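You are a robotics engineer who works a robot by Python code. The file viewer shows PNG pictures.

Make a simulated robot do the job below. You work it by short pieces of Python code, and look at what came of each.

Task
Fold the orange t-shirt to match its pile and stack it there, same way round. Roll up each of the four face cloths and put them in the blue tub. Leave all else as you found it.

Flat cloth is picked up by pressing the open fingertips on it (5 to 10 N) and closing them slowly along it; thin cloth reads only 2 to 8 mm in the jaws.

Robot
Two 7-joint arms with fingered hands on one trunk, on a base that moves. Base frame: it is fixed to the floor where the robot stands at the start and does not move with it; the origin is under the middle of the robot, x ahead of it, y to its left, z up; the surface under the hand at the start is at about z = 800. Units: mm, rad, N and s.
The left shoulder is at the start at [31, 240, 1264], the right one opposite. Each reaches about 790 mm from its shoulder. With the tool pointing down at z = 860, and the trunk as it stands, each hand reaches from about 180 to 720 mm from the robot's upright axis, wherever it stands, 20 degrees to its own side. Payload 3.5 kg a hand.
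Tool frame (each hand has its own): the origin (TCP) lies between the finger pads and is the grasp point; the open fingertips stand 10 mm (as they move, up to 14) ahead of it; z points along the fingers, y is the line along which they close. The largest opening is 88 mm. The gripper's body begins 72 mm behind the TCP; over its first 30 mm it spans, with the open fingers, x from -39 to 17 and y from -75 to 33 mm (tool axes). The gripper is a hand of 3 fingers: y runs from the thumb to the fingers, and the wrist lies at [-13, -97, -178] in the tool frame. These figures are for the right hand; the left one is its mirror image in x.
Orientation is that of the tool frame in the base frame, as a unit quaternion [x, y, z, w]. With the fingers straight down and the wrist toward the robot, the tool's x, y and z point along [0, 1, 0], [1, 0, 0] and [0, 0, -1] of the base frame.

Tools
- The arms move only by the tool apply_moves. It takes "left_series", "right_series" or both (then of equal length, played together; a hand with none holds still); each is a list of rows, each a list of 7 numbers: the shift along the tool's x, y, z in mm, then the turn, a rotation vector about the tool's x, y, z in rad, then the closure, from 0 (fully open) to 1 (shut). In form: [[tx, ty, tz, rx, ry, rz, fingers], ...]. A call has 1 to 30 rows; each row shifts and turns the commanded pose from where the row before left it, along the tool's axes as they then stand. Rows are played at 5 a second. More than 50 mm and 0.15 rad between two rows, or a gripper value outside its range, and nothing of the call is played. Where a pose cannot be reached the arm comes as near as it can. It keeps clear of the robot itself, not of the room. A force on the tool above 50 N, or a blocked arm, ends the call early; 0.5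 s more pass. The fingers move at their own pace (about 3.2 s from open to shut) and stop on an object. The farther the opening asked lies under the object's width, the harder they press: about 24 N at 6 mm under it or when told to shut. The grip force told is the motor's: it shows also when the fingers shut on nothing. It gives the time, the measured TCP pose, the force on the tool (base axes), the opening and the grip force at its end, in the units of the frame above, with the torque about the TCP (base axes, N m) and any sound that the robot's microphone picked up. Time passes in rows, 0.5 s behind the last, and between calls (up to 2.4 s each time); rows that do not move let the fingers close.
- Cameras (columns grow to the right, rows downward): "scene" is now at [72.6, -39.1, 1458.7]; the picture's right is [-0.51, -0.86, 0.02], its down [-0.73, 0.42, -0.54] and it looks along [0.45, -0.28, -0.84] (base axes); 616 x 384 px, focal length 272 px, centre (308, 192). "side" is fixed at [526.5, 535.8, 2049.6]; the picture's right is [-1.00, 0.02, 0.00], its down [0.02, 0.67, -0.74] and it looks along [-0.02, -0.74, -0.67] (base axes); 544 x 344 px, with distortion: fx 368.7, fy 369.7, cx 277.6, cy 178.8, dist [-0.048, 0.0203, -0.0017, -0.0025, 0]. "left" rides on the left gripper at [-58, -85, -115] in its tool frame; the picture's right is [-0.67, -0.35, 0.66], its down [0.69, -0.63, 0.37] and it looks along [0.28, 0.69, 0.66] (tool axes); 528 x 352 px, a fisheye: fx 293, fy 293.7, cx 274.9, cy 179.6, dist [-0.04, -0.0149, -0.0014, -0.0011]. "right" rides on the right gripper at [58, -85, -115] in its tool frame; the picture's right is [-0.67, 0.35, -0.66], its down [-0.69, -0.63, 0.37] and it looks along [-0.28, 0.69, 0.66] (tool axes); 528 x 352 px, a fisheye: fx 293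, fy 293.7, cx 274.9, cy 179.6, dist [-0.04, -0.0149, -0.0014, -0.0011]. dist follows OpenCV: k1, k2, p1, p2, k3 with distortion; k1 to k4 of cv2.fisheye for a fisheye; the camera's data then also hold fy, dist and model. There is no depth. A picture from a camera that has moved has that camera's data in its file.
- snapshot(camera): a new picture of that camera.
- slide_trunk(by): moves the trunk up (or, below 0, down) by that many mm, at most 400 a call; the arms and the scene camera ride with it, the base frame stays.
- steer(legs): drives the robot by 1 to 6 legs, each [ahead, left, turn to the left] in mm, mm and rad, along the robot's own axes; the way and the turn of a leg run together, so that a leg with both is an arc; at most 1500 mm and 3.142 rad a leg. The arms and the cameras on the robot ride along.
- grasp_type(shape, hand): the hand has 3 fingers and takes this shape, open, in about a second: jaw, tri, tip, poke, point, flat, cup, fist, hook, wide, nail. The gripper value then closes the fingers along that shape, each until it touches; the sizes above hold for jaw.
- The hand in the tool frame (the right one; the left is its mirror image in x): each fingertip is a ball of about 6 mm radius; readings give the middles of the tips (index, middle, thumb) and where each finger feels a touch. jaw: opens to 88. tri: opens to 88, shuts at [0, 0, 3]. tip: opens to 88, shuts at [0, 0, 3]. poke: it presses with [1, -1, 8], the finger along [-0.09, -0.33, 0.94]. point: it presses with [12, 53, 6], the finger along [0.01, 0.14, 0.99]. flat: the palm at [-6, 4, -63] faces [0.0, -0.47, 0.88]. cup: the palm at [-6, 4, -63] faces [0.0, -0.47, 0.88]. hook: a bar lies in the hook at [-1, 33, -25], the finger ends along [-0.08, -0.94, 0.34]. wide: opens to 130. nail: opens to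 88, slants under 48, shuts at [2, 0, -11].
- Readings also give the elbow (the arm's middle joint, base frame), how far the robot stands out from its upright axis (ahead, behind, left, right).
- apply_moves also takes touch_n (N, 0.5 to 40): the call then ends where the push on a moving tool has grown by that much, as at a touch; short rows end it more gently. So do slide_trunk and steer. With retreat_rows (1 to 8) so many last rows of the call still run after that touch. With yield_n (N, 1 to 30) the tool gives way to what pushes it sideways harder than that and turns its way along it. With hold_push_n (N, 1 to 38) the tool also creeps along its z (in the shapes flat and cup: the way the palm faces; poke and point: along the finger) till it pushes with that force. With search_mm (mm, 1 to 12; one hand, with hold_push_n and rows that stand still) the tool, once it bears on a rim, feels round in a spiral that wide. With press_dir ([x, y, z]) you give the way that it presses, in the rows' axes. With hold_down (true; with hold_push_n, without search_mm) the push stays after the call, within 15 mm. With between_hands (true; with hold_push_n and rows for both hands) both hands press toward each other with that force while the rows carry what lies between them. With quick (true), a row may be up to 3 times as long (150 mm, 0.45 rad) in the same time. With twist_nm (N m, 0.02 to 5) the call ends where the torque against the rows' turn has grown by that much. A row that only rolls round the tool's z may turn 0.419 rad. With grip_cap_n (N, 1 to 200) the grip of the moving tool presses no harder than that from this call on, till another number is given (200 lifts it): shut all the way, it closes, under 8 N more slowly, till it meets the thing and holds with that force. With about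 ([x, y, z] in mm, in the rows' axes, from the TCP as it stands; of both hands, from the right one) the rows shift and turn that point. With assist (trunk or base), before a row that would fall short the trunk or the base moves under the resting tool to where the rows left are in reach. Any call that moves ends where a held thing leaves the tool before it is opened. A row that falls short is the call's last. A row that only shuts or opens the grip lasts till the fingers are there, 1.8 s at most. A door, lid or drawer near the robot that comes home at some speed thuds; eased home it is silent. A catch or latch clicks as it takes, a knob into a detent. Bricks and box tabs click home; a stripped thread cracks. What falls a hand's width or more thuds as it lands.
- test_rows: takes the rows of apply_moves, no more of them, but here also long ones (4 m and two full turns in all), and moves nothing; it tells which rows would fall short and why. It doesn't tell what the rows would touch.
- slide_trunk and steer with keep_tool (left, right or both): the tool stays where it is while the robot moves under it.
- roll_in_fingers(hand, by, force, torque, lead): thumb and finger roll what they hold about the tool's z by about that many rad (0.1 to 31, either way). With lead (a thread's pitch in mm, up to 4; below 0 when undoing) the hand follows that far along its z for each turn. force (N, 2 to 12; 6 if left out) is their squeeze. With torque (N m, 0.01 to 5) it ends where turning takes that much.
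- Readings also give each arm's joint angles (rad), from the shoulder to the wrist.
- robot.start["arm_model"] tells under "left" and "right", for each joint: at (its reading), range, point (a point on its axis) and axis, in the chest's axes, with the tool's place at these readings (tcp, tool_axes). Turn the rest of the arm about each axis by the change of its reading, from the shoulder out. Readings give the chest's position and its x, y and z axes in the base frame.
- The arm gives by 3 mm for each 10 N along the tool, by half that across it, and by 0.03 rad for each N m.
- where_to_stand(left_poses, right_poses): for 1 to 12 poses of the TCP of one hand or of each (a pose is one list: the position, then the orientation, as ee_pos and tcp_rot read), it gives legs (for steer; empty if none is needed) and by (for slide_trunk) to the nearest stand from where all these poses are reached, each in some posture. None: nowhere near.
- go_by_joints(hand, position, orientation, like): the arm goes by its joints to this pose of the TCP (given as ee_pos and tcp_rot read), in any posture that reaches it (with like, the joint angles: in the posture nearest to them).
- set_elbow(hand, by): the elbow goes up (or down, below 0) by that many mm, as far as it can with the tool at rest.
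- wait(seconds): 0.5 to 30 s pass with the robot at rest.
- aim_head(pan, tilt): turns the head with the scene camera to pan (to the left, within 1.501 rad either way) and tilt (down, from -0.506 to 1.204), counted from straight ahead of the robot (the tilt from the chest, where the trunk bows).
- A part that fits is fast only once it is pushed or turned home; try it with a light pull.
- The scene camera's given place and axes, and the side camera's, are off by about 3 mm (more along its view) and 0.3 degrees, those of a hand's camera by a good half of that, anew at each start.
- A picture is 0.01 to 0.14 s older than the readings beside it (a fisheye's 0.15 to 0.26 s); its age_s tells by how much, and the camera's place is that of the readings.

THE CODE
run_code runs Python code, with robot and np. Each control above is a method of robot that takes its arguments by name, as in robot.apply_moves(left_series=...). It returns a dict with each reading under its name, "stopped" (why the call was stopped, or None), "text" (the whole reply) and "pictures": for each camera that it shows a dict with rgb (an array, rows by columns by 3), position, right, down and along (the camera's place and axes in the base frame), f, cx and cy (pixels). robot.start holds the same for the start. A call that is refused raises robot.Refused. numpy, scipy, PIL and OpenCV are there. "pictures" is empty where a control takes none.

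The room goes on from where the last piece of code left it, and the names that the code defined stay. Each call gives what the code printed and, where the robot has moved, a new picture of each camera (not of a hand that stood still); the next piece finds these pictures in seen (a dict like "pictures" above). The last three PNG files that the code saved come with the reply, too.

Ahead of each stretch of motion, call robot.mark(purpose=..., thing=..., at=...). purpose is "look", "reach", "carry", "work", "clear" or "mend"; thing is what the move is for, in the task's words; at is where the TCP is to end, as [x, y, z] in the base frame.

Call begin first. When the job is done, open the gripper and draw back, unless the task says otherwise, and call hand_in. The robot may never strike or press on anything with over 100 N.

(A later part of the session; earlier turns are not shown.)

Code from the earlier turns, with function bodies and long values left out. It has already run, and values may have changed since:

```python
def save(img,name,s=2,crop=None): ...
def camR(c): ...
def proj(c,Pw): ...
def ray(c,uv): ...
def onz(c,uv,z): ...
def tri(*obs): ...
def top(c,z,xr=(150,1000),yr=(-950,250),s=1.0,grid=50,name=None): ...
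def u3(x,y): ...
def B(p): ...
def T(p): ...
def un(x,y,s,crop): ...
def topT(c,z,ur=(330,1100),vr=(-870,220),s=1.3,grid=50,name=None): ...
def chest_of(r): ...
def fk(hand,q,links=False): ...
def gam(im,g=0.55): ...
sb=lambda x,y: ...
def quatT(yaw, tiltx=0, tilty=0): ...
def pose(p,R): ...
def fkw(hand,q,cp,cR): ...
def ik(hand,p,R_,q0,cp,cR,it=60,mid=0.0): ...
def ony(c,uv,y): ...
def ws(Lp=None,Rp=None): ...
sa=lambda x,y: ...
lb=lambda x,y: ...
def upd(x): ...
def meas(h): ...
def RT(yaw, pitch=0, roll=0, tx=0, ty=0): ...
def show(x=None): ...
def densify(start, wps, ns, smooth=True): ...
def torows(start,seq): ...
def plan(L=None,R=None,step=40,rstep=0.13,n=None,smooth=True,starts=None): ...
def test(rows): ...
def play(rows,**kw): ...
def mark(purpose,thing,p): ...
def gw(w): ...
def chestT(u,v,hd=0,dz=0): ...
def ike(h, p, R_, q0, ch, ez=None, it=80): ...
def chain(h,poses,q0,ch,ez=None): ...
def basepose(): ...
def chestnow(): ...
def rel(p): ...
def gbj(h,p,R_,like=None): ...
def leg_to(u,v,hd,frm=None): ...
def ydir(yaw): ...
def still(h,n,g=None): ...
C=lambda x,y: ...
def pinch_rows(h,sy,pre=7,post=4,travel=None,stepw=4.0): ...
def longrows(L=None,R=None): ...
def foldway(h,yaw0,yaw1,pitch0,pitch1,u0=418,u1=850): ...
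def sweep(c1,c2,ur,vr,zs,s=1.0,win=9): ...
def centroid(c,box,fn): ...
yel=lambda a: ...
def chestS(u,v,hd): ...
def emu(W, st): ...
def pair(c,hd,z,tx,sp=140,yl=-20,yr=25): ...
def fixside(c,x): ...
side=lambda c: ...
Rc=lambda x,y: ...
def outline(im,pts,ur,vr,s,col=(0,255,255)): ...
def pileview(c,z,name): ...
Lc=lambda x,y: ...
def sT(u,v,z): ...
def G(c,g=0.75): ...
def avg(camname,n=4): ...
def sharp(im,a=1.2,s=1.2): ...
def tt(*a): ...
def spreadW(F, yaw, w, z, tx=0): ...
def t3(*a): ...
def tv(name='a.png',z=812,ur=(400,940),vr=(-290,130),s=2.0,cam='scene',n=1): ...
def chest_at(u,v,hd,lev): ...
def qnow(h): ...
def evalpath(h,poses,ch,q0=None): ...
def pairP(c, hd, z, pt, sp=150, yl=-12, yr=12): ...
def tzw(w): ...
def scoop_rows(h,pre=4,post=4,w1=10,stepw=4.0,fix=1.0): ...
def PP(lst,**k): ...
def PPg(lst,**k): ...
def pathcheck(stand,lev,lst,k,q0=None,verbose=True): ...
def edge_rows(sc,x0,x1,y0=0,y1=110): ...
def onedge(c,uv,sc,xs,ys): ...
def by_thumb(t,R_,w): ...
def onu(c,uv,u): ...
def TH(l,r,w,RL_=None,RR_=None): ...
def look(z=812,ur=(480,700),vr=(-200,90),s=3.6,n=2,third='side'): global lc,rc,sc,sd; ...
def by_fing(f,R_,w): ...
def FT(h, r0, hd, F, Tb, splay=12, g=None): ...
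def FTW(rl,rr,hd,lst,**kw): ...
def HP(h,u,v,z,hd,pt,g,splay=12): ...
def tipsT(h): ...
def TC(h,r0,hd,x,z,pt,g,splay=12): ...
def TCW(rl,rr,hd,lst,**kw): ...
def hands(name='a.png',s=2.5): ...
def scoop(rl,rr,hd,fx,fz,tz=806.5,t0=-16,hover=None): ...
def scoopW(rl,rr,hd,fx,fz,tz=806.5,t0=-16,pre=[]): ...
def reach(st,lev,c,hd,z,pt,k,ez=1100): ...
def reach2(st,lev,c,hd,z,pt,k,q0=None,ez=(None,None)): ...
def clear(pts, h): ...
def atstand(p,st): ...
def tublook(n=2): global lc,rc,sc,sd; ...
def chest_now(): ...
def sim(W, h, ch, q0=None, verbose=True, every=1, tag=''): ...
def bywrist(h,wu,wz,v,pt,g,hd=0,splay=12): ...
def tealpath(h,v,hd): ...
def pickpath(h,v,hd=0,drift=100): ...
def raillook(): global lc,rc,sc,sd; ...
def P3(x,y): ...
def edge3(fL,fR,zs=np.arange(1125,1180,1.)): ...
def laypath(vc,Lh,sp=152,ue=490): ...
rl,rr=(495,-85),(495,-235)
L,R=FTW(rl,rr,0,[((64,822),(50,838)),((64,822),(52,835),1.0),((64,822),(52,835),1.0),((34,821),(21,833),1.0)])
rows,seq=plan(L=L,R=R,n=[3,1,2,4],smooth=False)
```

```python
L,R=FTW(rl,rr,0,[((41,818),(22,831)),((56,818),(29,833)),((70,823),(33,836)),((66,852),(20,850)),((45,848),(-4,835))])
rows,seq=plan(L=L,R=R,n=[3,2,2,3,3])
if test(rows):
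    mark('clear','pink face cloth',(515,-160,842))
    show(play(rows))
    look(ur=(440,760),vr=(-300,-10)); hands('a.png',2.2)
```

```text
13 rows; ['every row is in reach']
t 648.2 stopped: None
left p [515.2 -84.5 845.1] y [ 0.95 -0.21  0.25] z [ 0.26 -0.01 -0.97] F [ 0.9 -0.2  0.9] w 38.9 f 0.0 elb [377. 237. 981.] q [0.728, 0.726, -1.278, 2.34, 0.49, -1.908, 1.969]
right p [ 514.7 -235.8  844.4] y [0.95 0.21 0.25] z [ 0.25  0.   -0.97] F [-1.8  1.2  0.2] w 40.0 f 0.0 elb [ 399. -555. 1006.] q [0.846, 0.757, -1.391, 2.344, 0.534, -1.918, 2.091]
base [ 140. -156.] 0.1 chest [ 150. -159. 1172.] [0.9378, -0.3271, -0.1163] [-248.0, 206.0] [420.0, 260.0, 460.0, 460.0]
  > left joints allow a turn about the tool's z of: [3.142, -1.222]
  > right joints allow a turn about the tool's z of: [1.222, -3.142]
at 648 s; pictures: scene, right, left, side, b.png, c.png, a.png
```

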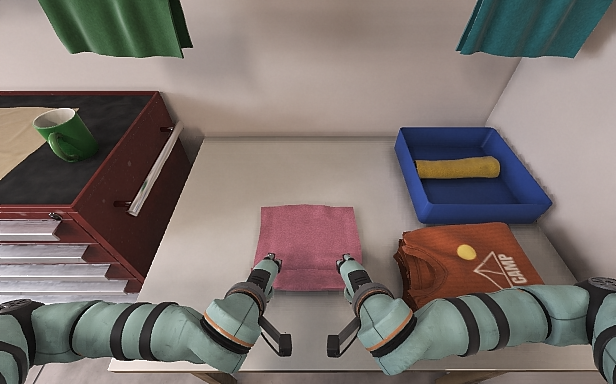

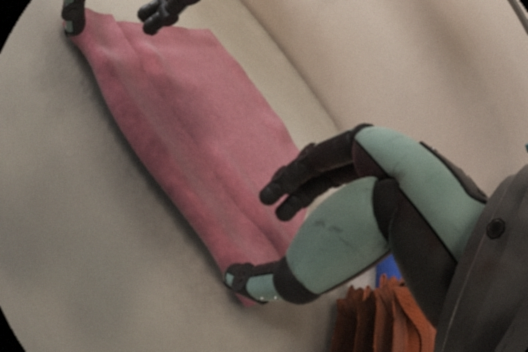

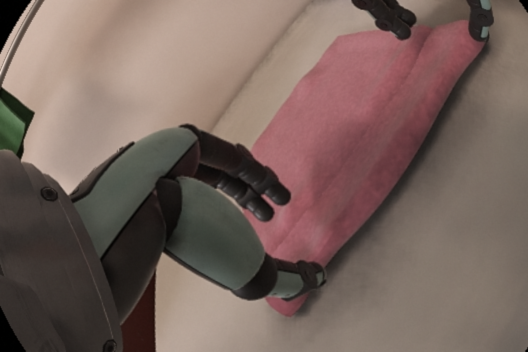

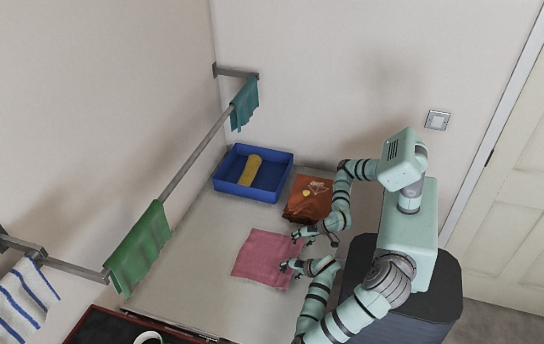

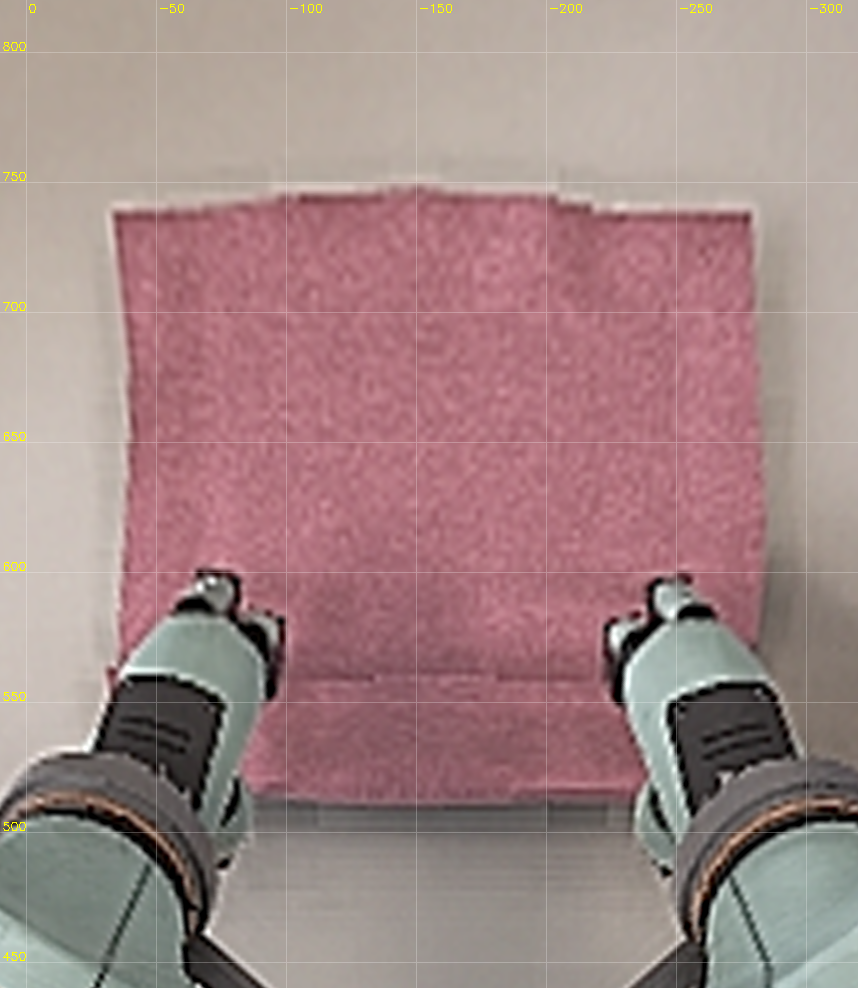

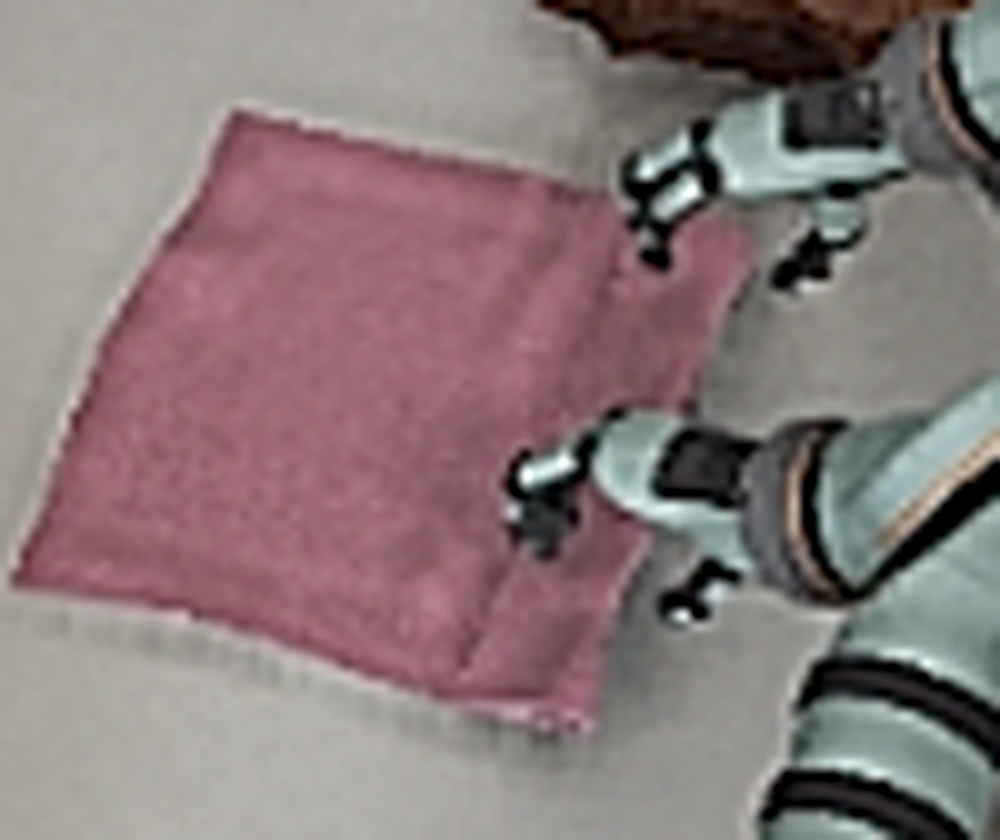

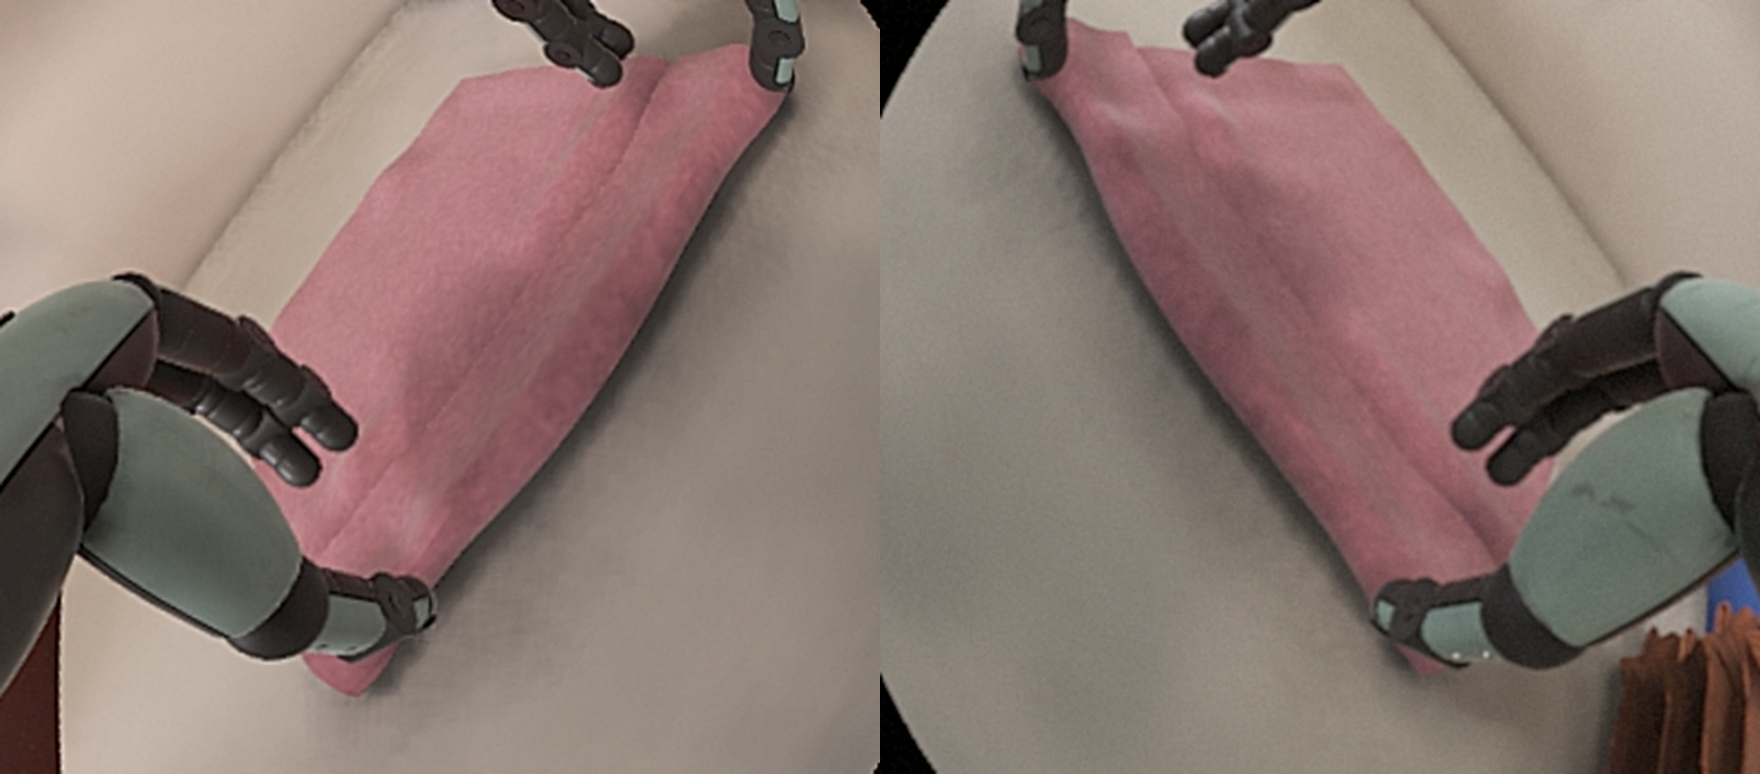

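```python
rl,rr=(515,-85),(514,-235)
rows,L,R=scoop(rl,rr,0,23,816)
L2,R2=TCW(rl,rr,0,[(8,821,22,1.0),(-14,826,18,1.0),(-19,833,10,1.0)])
r2,_=plan(L=L2,R=R2,n=[2,3,2],starts={'left':L[-1],'right':R[-1]})
for h in rows: rows[h]+=r2[h]
if test(rows):
    mark('work','pink face cloth',(496,-160,833))
    show(play(rows))
    look(ur=(440,760),vr=(-300,-10)); hands('a.png',2.2)
```

```text
19 rows; ['every row is in reach']
t 652.6 stopped: None
left p [495.5 -85.  832.6] y [ 0.96 -0.21  0.17] z [ 0.17  0.   -0.98] F [ 0.4 -1.4 -1.3] w 9.3 f 16.4 elb [364. 234. 970.] q [0.67, 0.703, -1.248, 2.346, 0.55, -1.93, 1.939]
right p [ 494.6 -234.8  832.9] y [0.96 0.21 0.17] z [ 0.17  0.   -0.98] F [-2.   0.8  0.4] w 6.7 f 16.0 elb [ 389. -554.  996.] q [0.798, 0.742, -1.372, 2.353, 0.59, -1.936, 2.08]
base [ 140. -156.] 0.1 chest [ 150. -159. 1173.] [0.938, -0.3271, -0.115] [-248.0, 206.0] [400.0, 260.0, 460.0, 460.0]
  > left joints allow a turn about the tool's z of: [3.142, -1.222]
  > right joints allow a turn about the tool's z of: [1.222, -3.142]
at 653 s; pictures: scene, right, left, side, b.png, c.png, a.png
```

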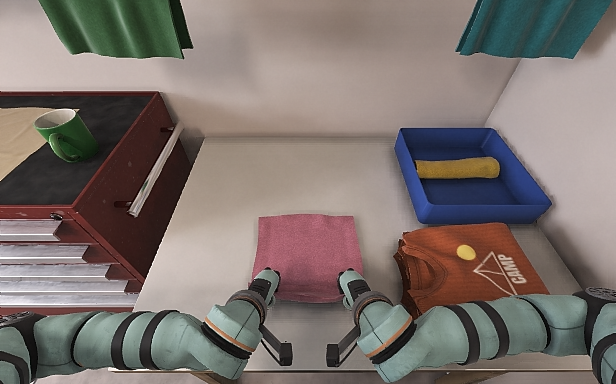

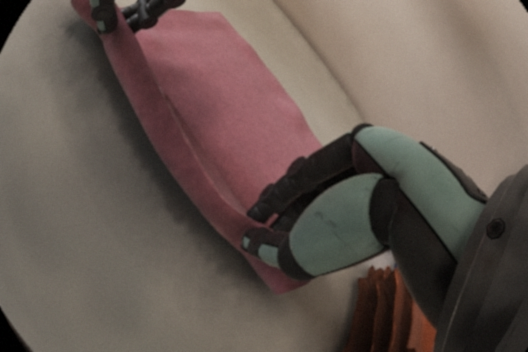

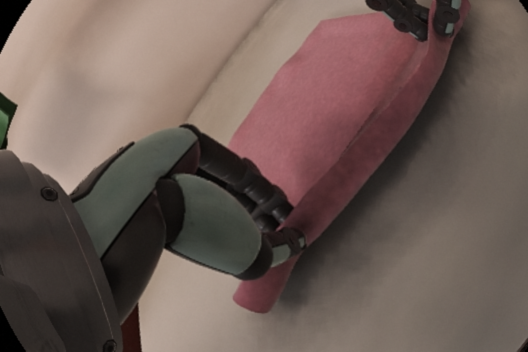

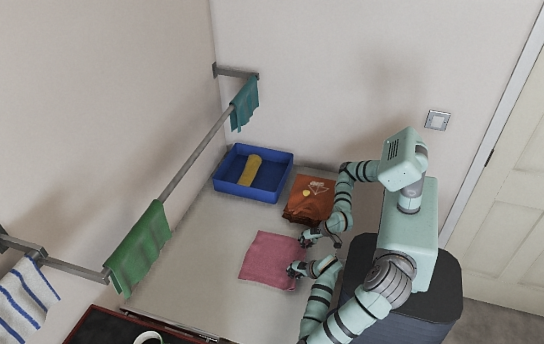

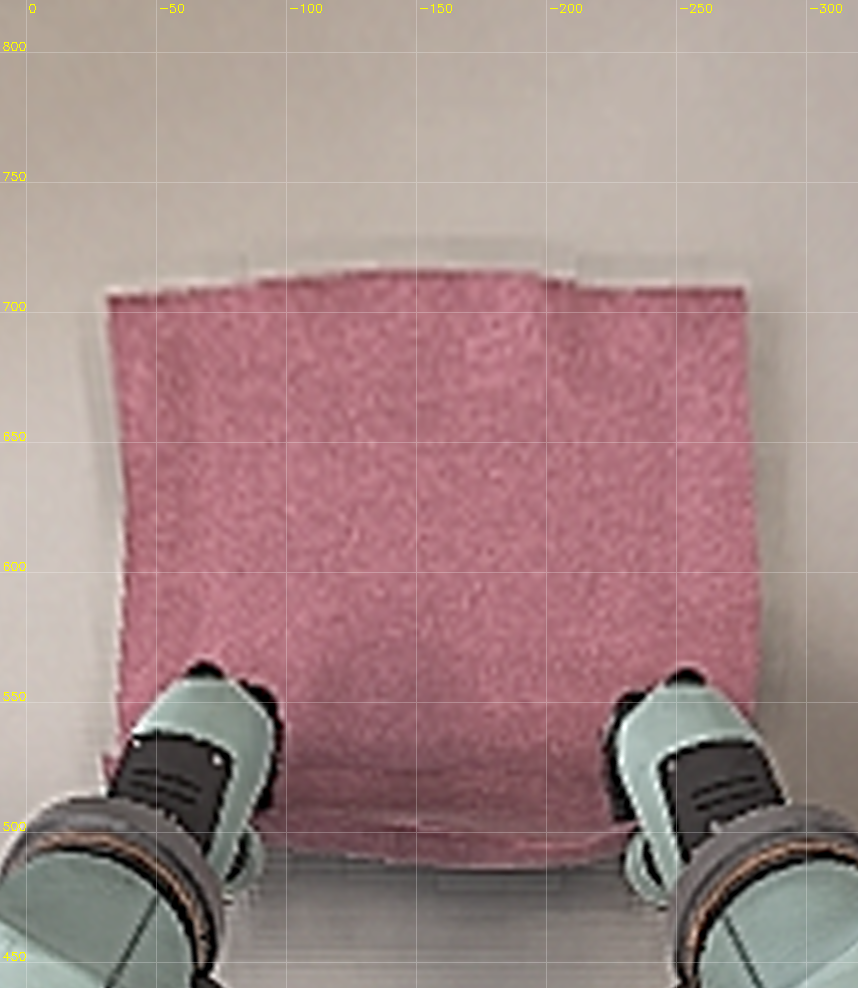

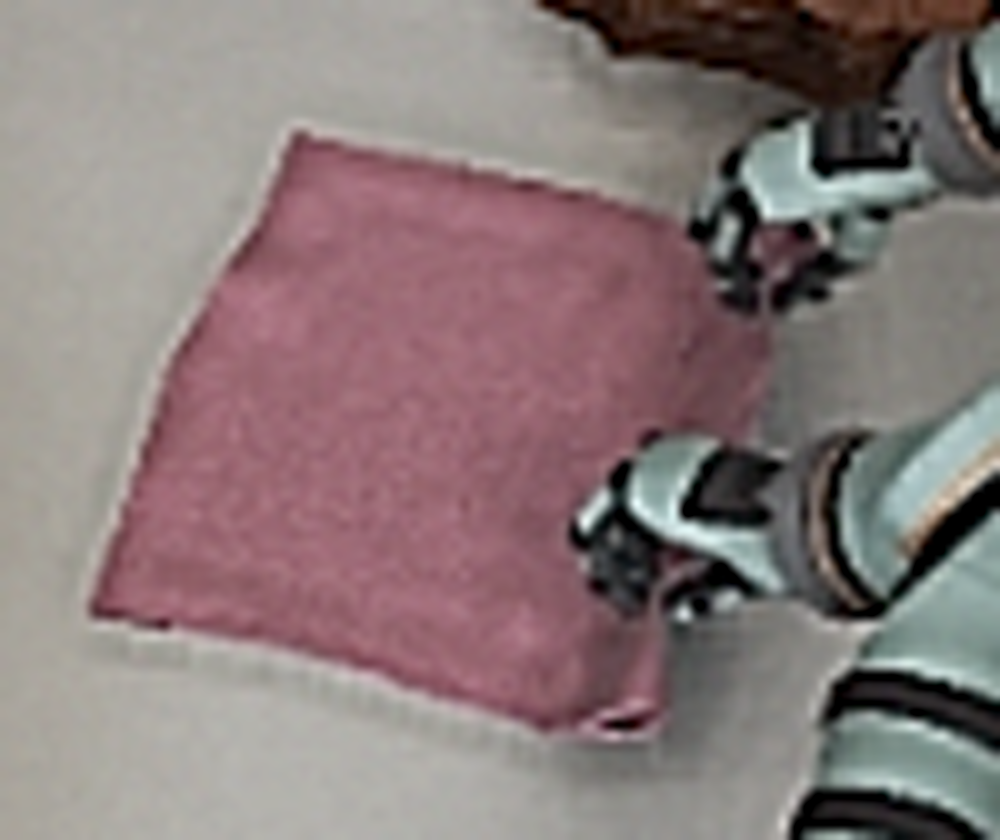

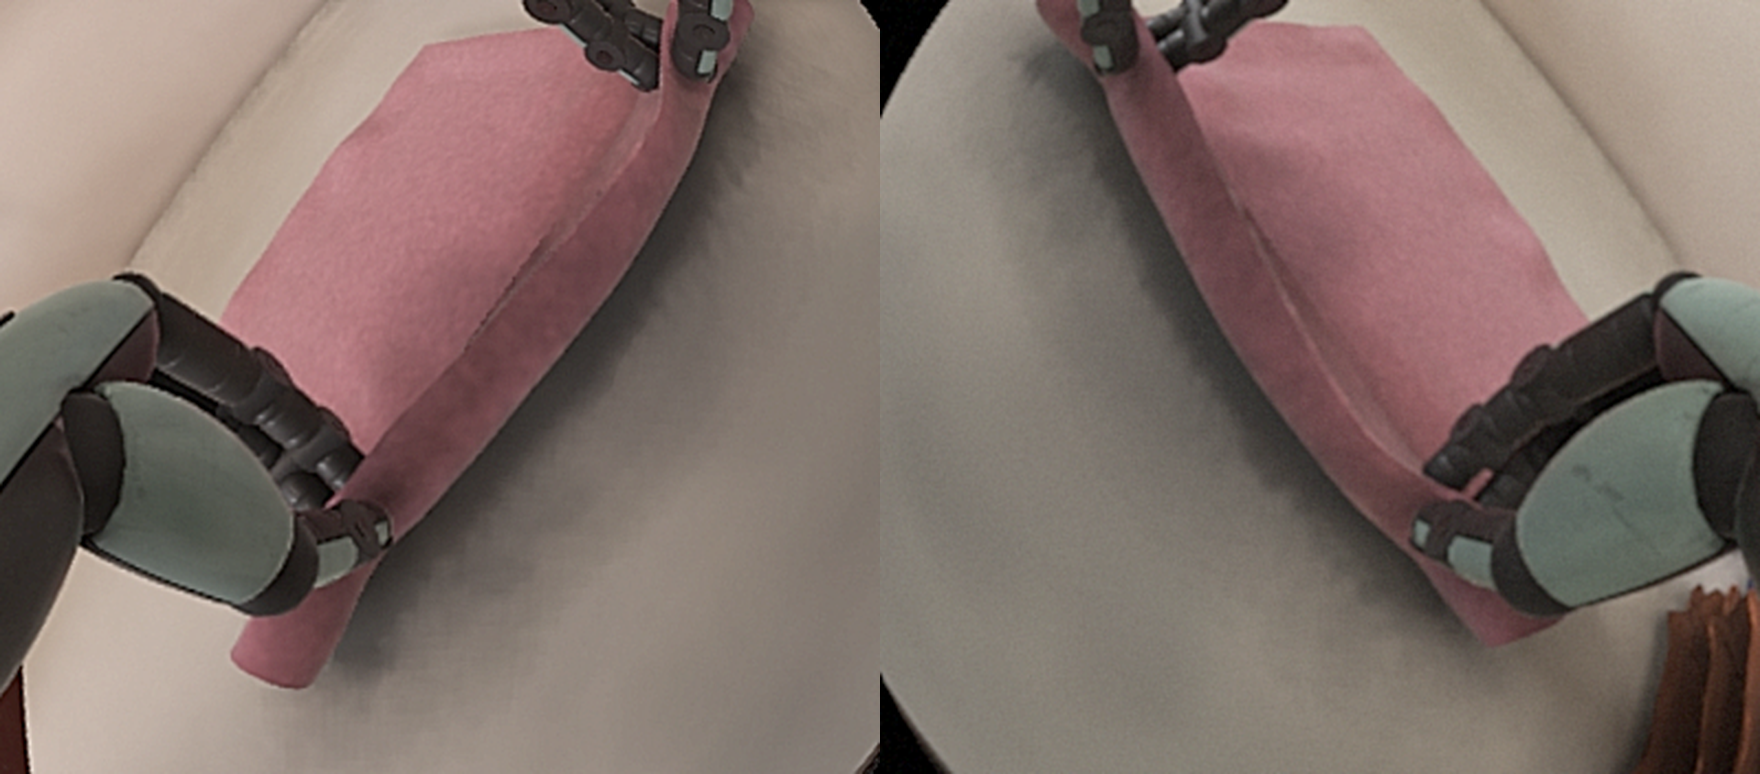

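```python
rl,rr=(523,-85),(523,-235)
L,R=TCW(rl,rr,0,[(-21,839,2,1.0),(0,844,-10,1.0),(23,838,-31,1.0),(39,825,-48,1.0)])
rows,seq=plan(L=L,R=R,n=[2,3,3,3])
if test(rows):
    mark('work','pink face cloth',(562,-160,825))
    show(play(rows))
    look(ur=(440,760),vr=(-300,-10)); hands('a.png',2.2)
```

```text
11 rows; ['every row is in reach']
t 655.8 stopped: None
left p [562.8 -85.4 825. ] y [ 0.66 -0.21 -0.73] z [-0.74 -0.   -0.67] F [-0.5 -2.1  0.3] w 7.2 f 16.4 elb [ 453.  174. 1031.] q [1.03, 0.571, -1.002, 1.482, 1.908, -1.902, 1.454]
right p [ 562.9 -234.1  825.4] y [ 0.66  0.21 -0.72] z [-0.74  0.   -0.67] F [-2.2  0.3 -1.6] w 5.5 f 16.4 elb [ 463. -498. 1058.] q [1.126, 0.623, -1.152, 1.485, 1.948, -1.747, 1.398]
base [ 140. -156.] 0.1 chest [ 151. -159. 1172.] [0.9378, -0.327, -0.1167] [-248.0, 206.0] [540.0, 260.0, 400.0, 410.0]
  > left joints allow a turn about the tool's z of: [1.745, -1.571]
  > right joints allow a turn about the tool's z of: [1.571, -1.571]
at 656 s; pictures: scene, right, left, side, b.png, c.png, a.png
```

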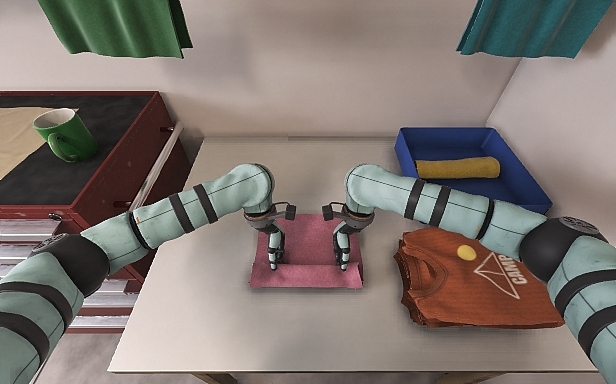

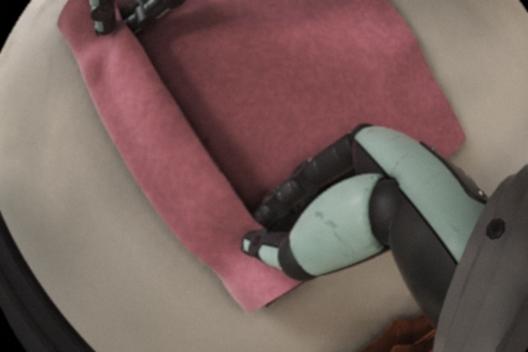

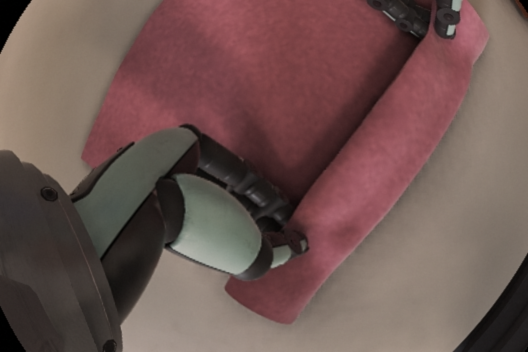

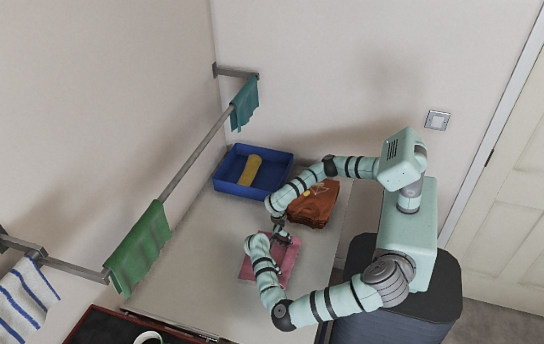

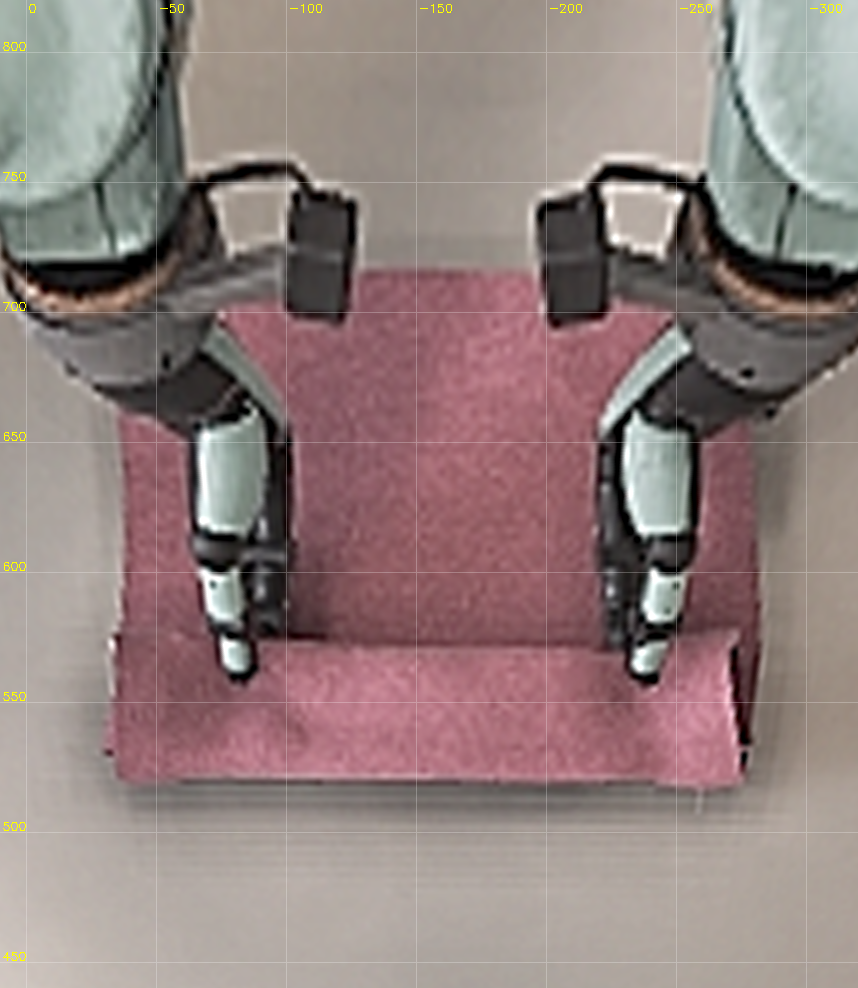

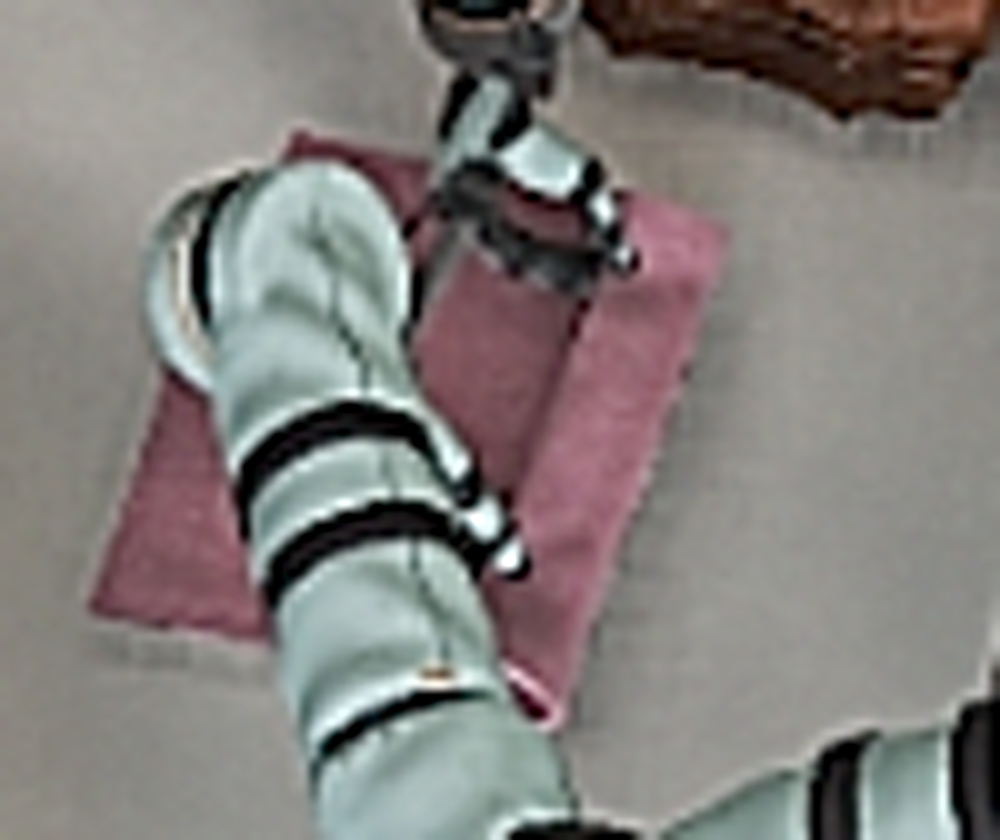

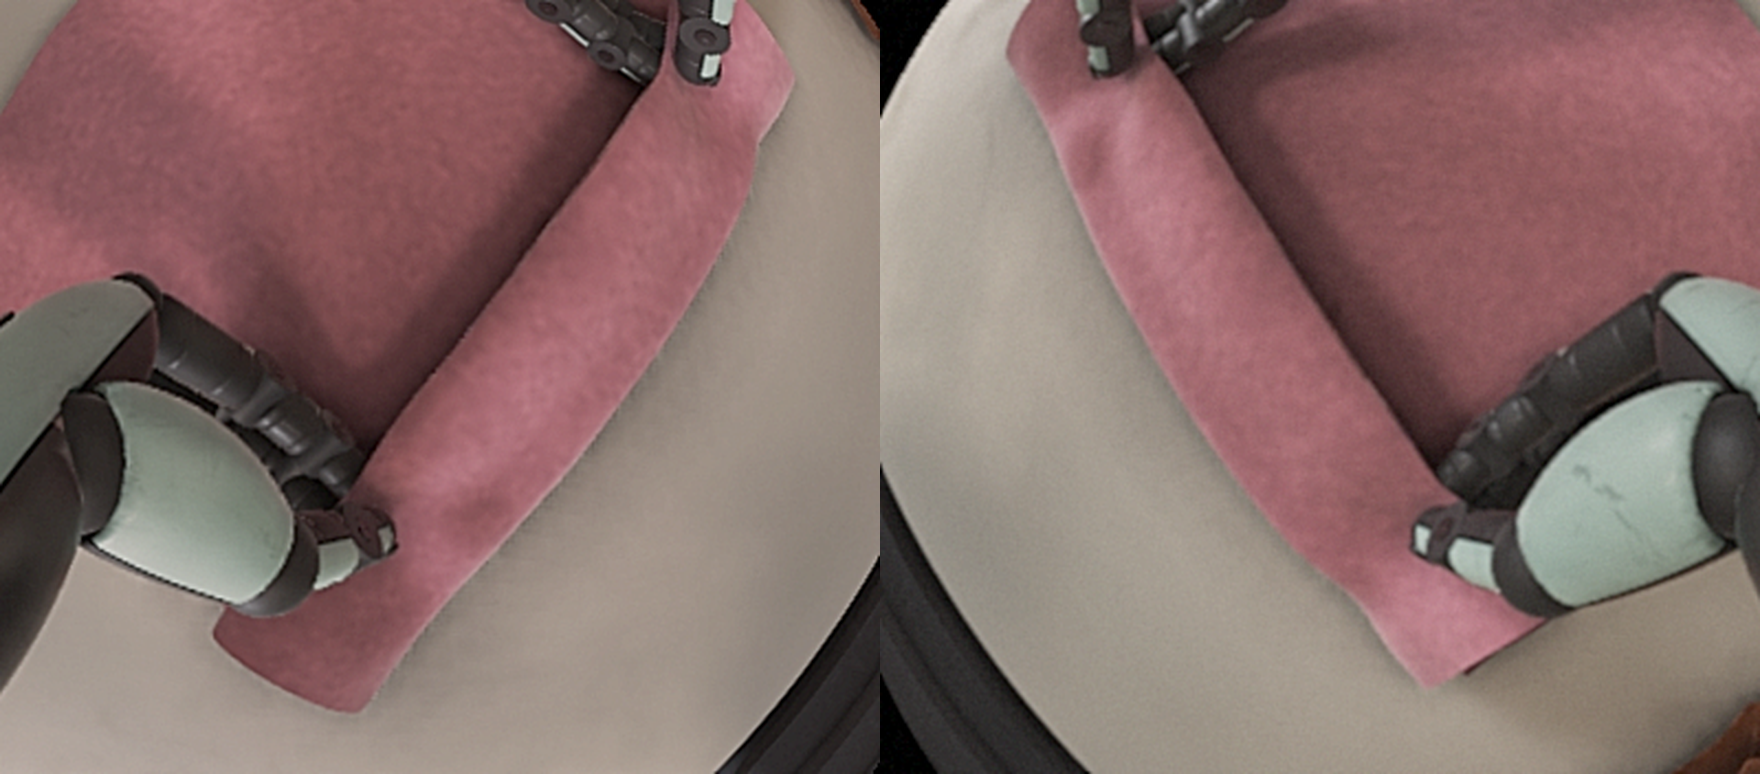

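```python
def release(xp,xn,dz=0,vl=-85,vr=-235):
    L,R=FTW((0,vl),(0,vr),0,[((xp+10,818+dz),(xp-9,829+dz)),((xp+26,821+dz),(xp-9,830+dz)),((xp+25,854+dz),(xp-13,854+dz)),((xn+32,854+dz),(xn-17,839+dz))])
    return plan(L=L,R=R,n=[2,3,3,3])[0]
rows=release(562,521)
if test(rows):
    mark('clear','pink face cloth',(528,-160,850))
    show(play(rows))
    look(ur=(440,760),vr=(-300,-10)); hands('a.png',2.2)
```

```text
12 rows; ['every row is in reach']
t 658.8 stopped: None
left p [528.1 -84.1 849.4] y [ 0.94 -0.21  0.28] z [ 0.29  0.01 -0.96] F [ 0.6 -1.4  0. ] w 38.6 f 0.1 elb [363. 233. 967.] q [0.656, 0.695, -1.189, 2.314, 0.429, -1.871, 1.847]
right p [ 528.4 -235.4  849.4] y [0.94 0.21 0.28] z [ 0.29 -0.   -0.96] F [-2.4  0.3  1.7] w 39.7 f 0.0 elb [ 390. -555.  996.] q [0.796, 0.745, -1.321, 2.318, 0.483, -1.885, 2.002]
base [ 140. -156.] 0.1 chest [ 150. -159. 1172.] [0.9379, -0.3271, -0.1156] [-248.0, 206.0] [430.0, 260.0, 460.0, 460.0]
  > left joints allow a turn about the tool's z of: [1.92, -1.222]
  > right joints allow a turn about the tool's z of: [1.222, -3.142]
at 659 s; pictures: scene, right, left, side, b.png, c.png, a.png
```

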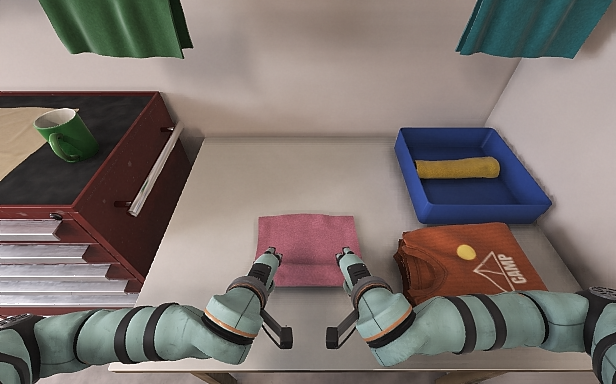

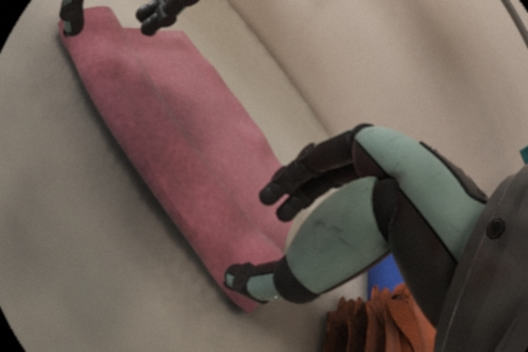

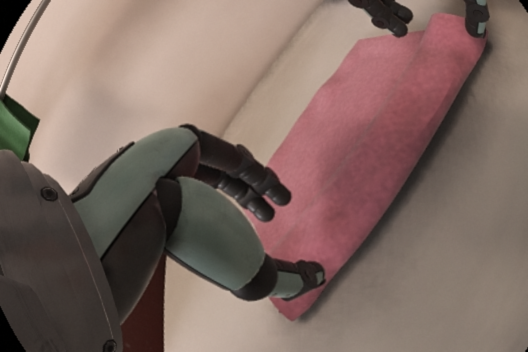

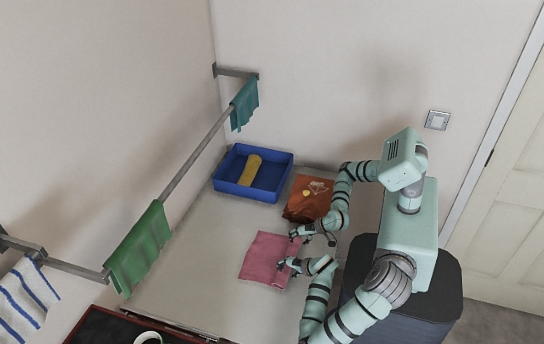

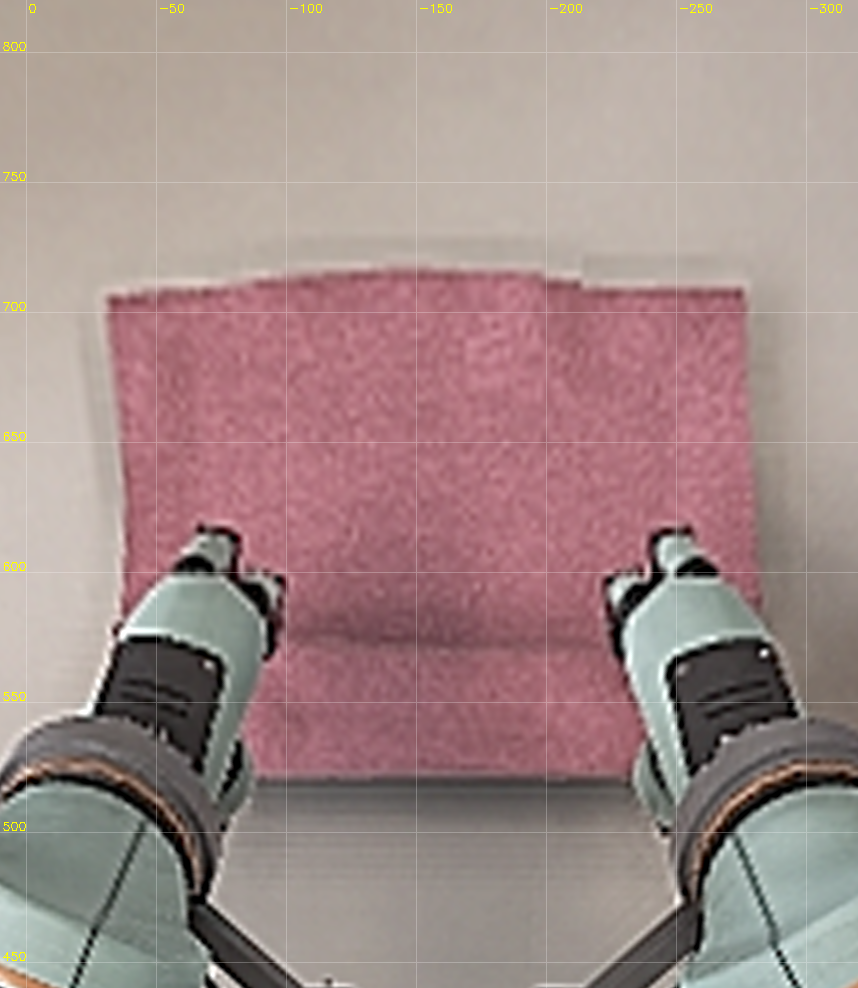

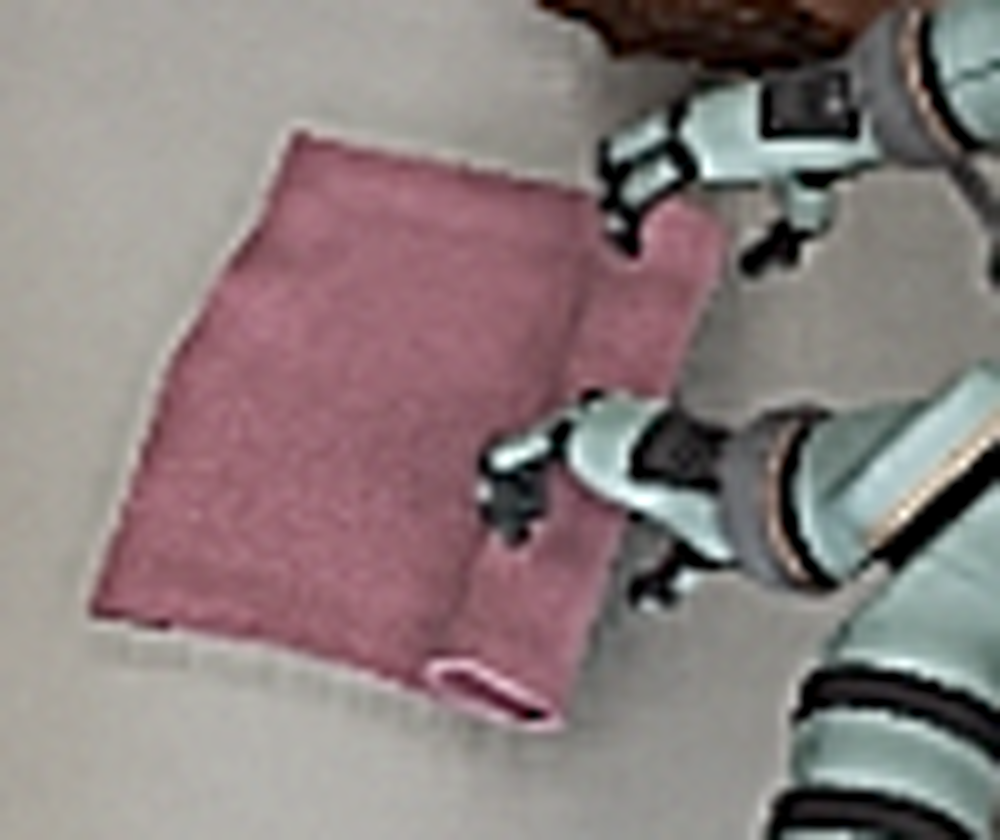

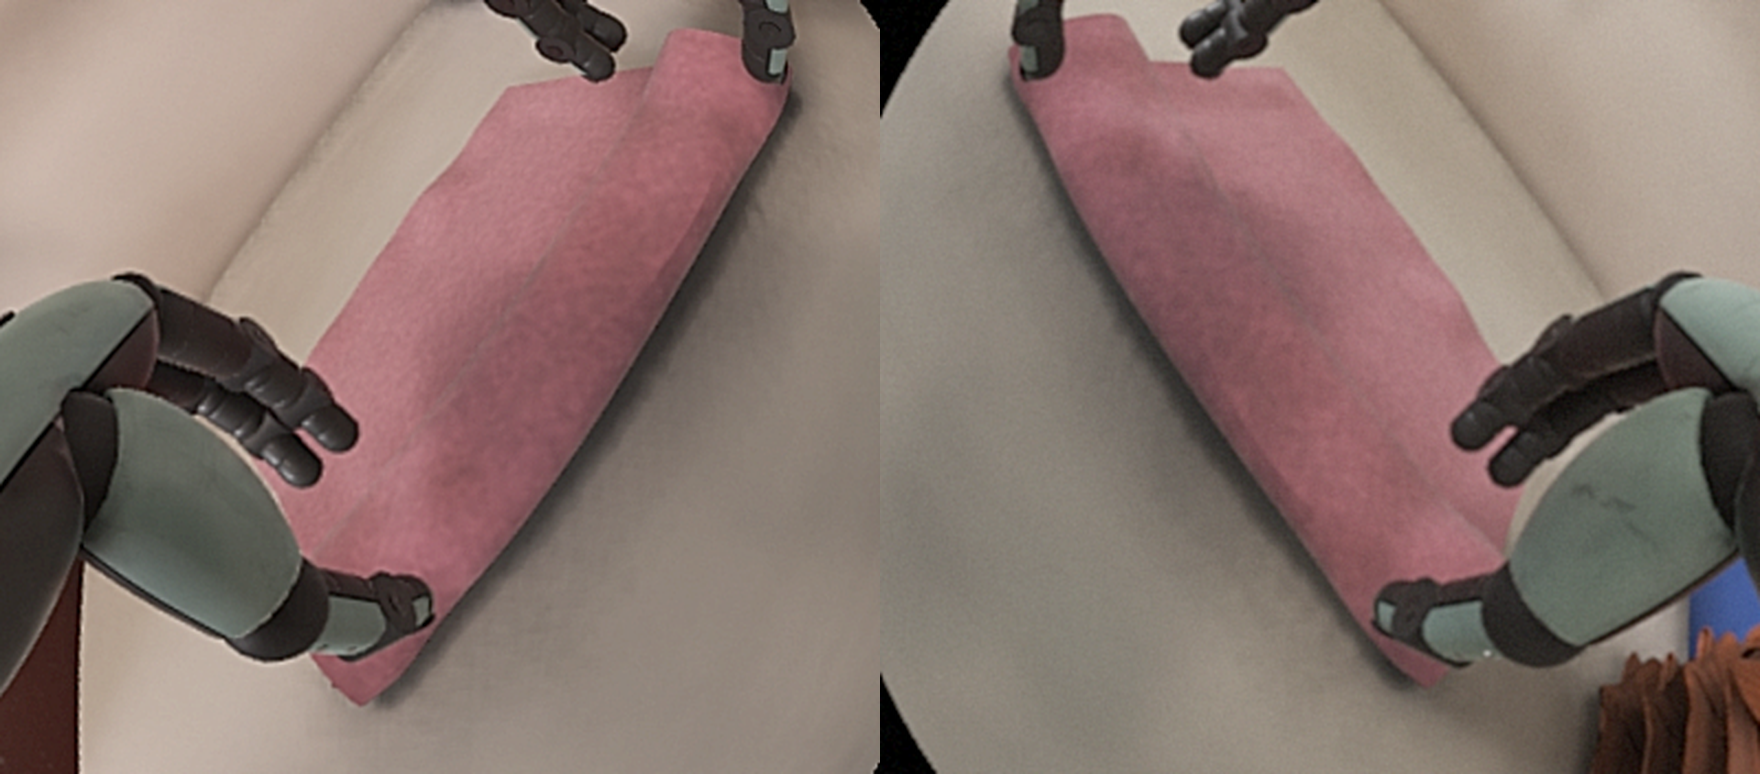

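```python
def scooplift(r0l,r0r,fx,fz,drag=30,zl=840,vl=-85,vr=-235,t0=-16):
    rl,rr=(r0l,vl),(r0r,vr)
    rows,L,R=scoop(rl,rr,0,fx,fz,t0=t0)
    d=(r0l-r0r)/2; m=(r0l+r0r)/2
    L2,R2=TCW((m,vl),(m,vr),0,[(fx-15,fz+4,22,1.0),(15-drag,fz+10,18,1.0),(17-drag,zl,14,1.0)])
    r2,_=plan(L=L2,R=R2,n=[2,max(1,int(drag/10)),2],starts={'left':L[-1],'right':R[-1]})
    for h in rows: rows[h]+=r2[h]
    return rows
rows=scooplift(522,522,24,818)
if test(rows):
    mark('work','pink face cloth',(509,-160,840))
    show(play(rows))
    look(ur=(440,760),vr=(-300,-10)); hands('a.png',2.2)
```

```text
19 rows; ['every row is in reach']
t 663.1 stopped: None
left p [508.4 -85.5 840. ] y [ 0.95 -0.21  0.24] z [ 0.25 -0.   -0.97] F [-0.1 -1.3 -0.3] w 5.5 f 16.4 elb [351. 233. 959.] q [0.614, 0.686, -1.199, 2.337, 0.435, -1.888, 1.857]
right p [ 508.4 -235.   840.7] y [0.95 0.21 0.24] z [ 0.25 -0.   -0.97] F [-2.5  0.6 -0.4] w 8.7 f 15.8 elb [ 380. -554.  987.] q [0.752, 0.733, -1.323, 2.342, 0.501, -1.92, 2.007]
base [ 140. -156.] 0.1 chest [ 150. -159. 1172.] [0.9379, -0.3271, -0.1153] [-248.0, 206.0] [400.0, 260.0, 460.0, 450.0]
  > left joints allow a turn about the tool's z of: [1.92, -1.222]
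  > right joints allow a turn about the tool's z of: [1.222, -3.142]
at 663 s; pictures: scene, right, left, side, b.png, c.png, a.png
```

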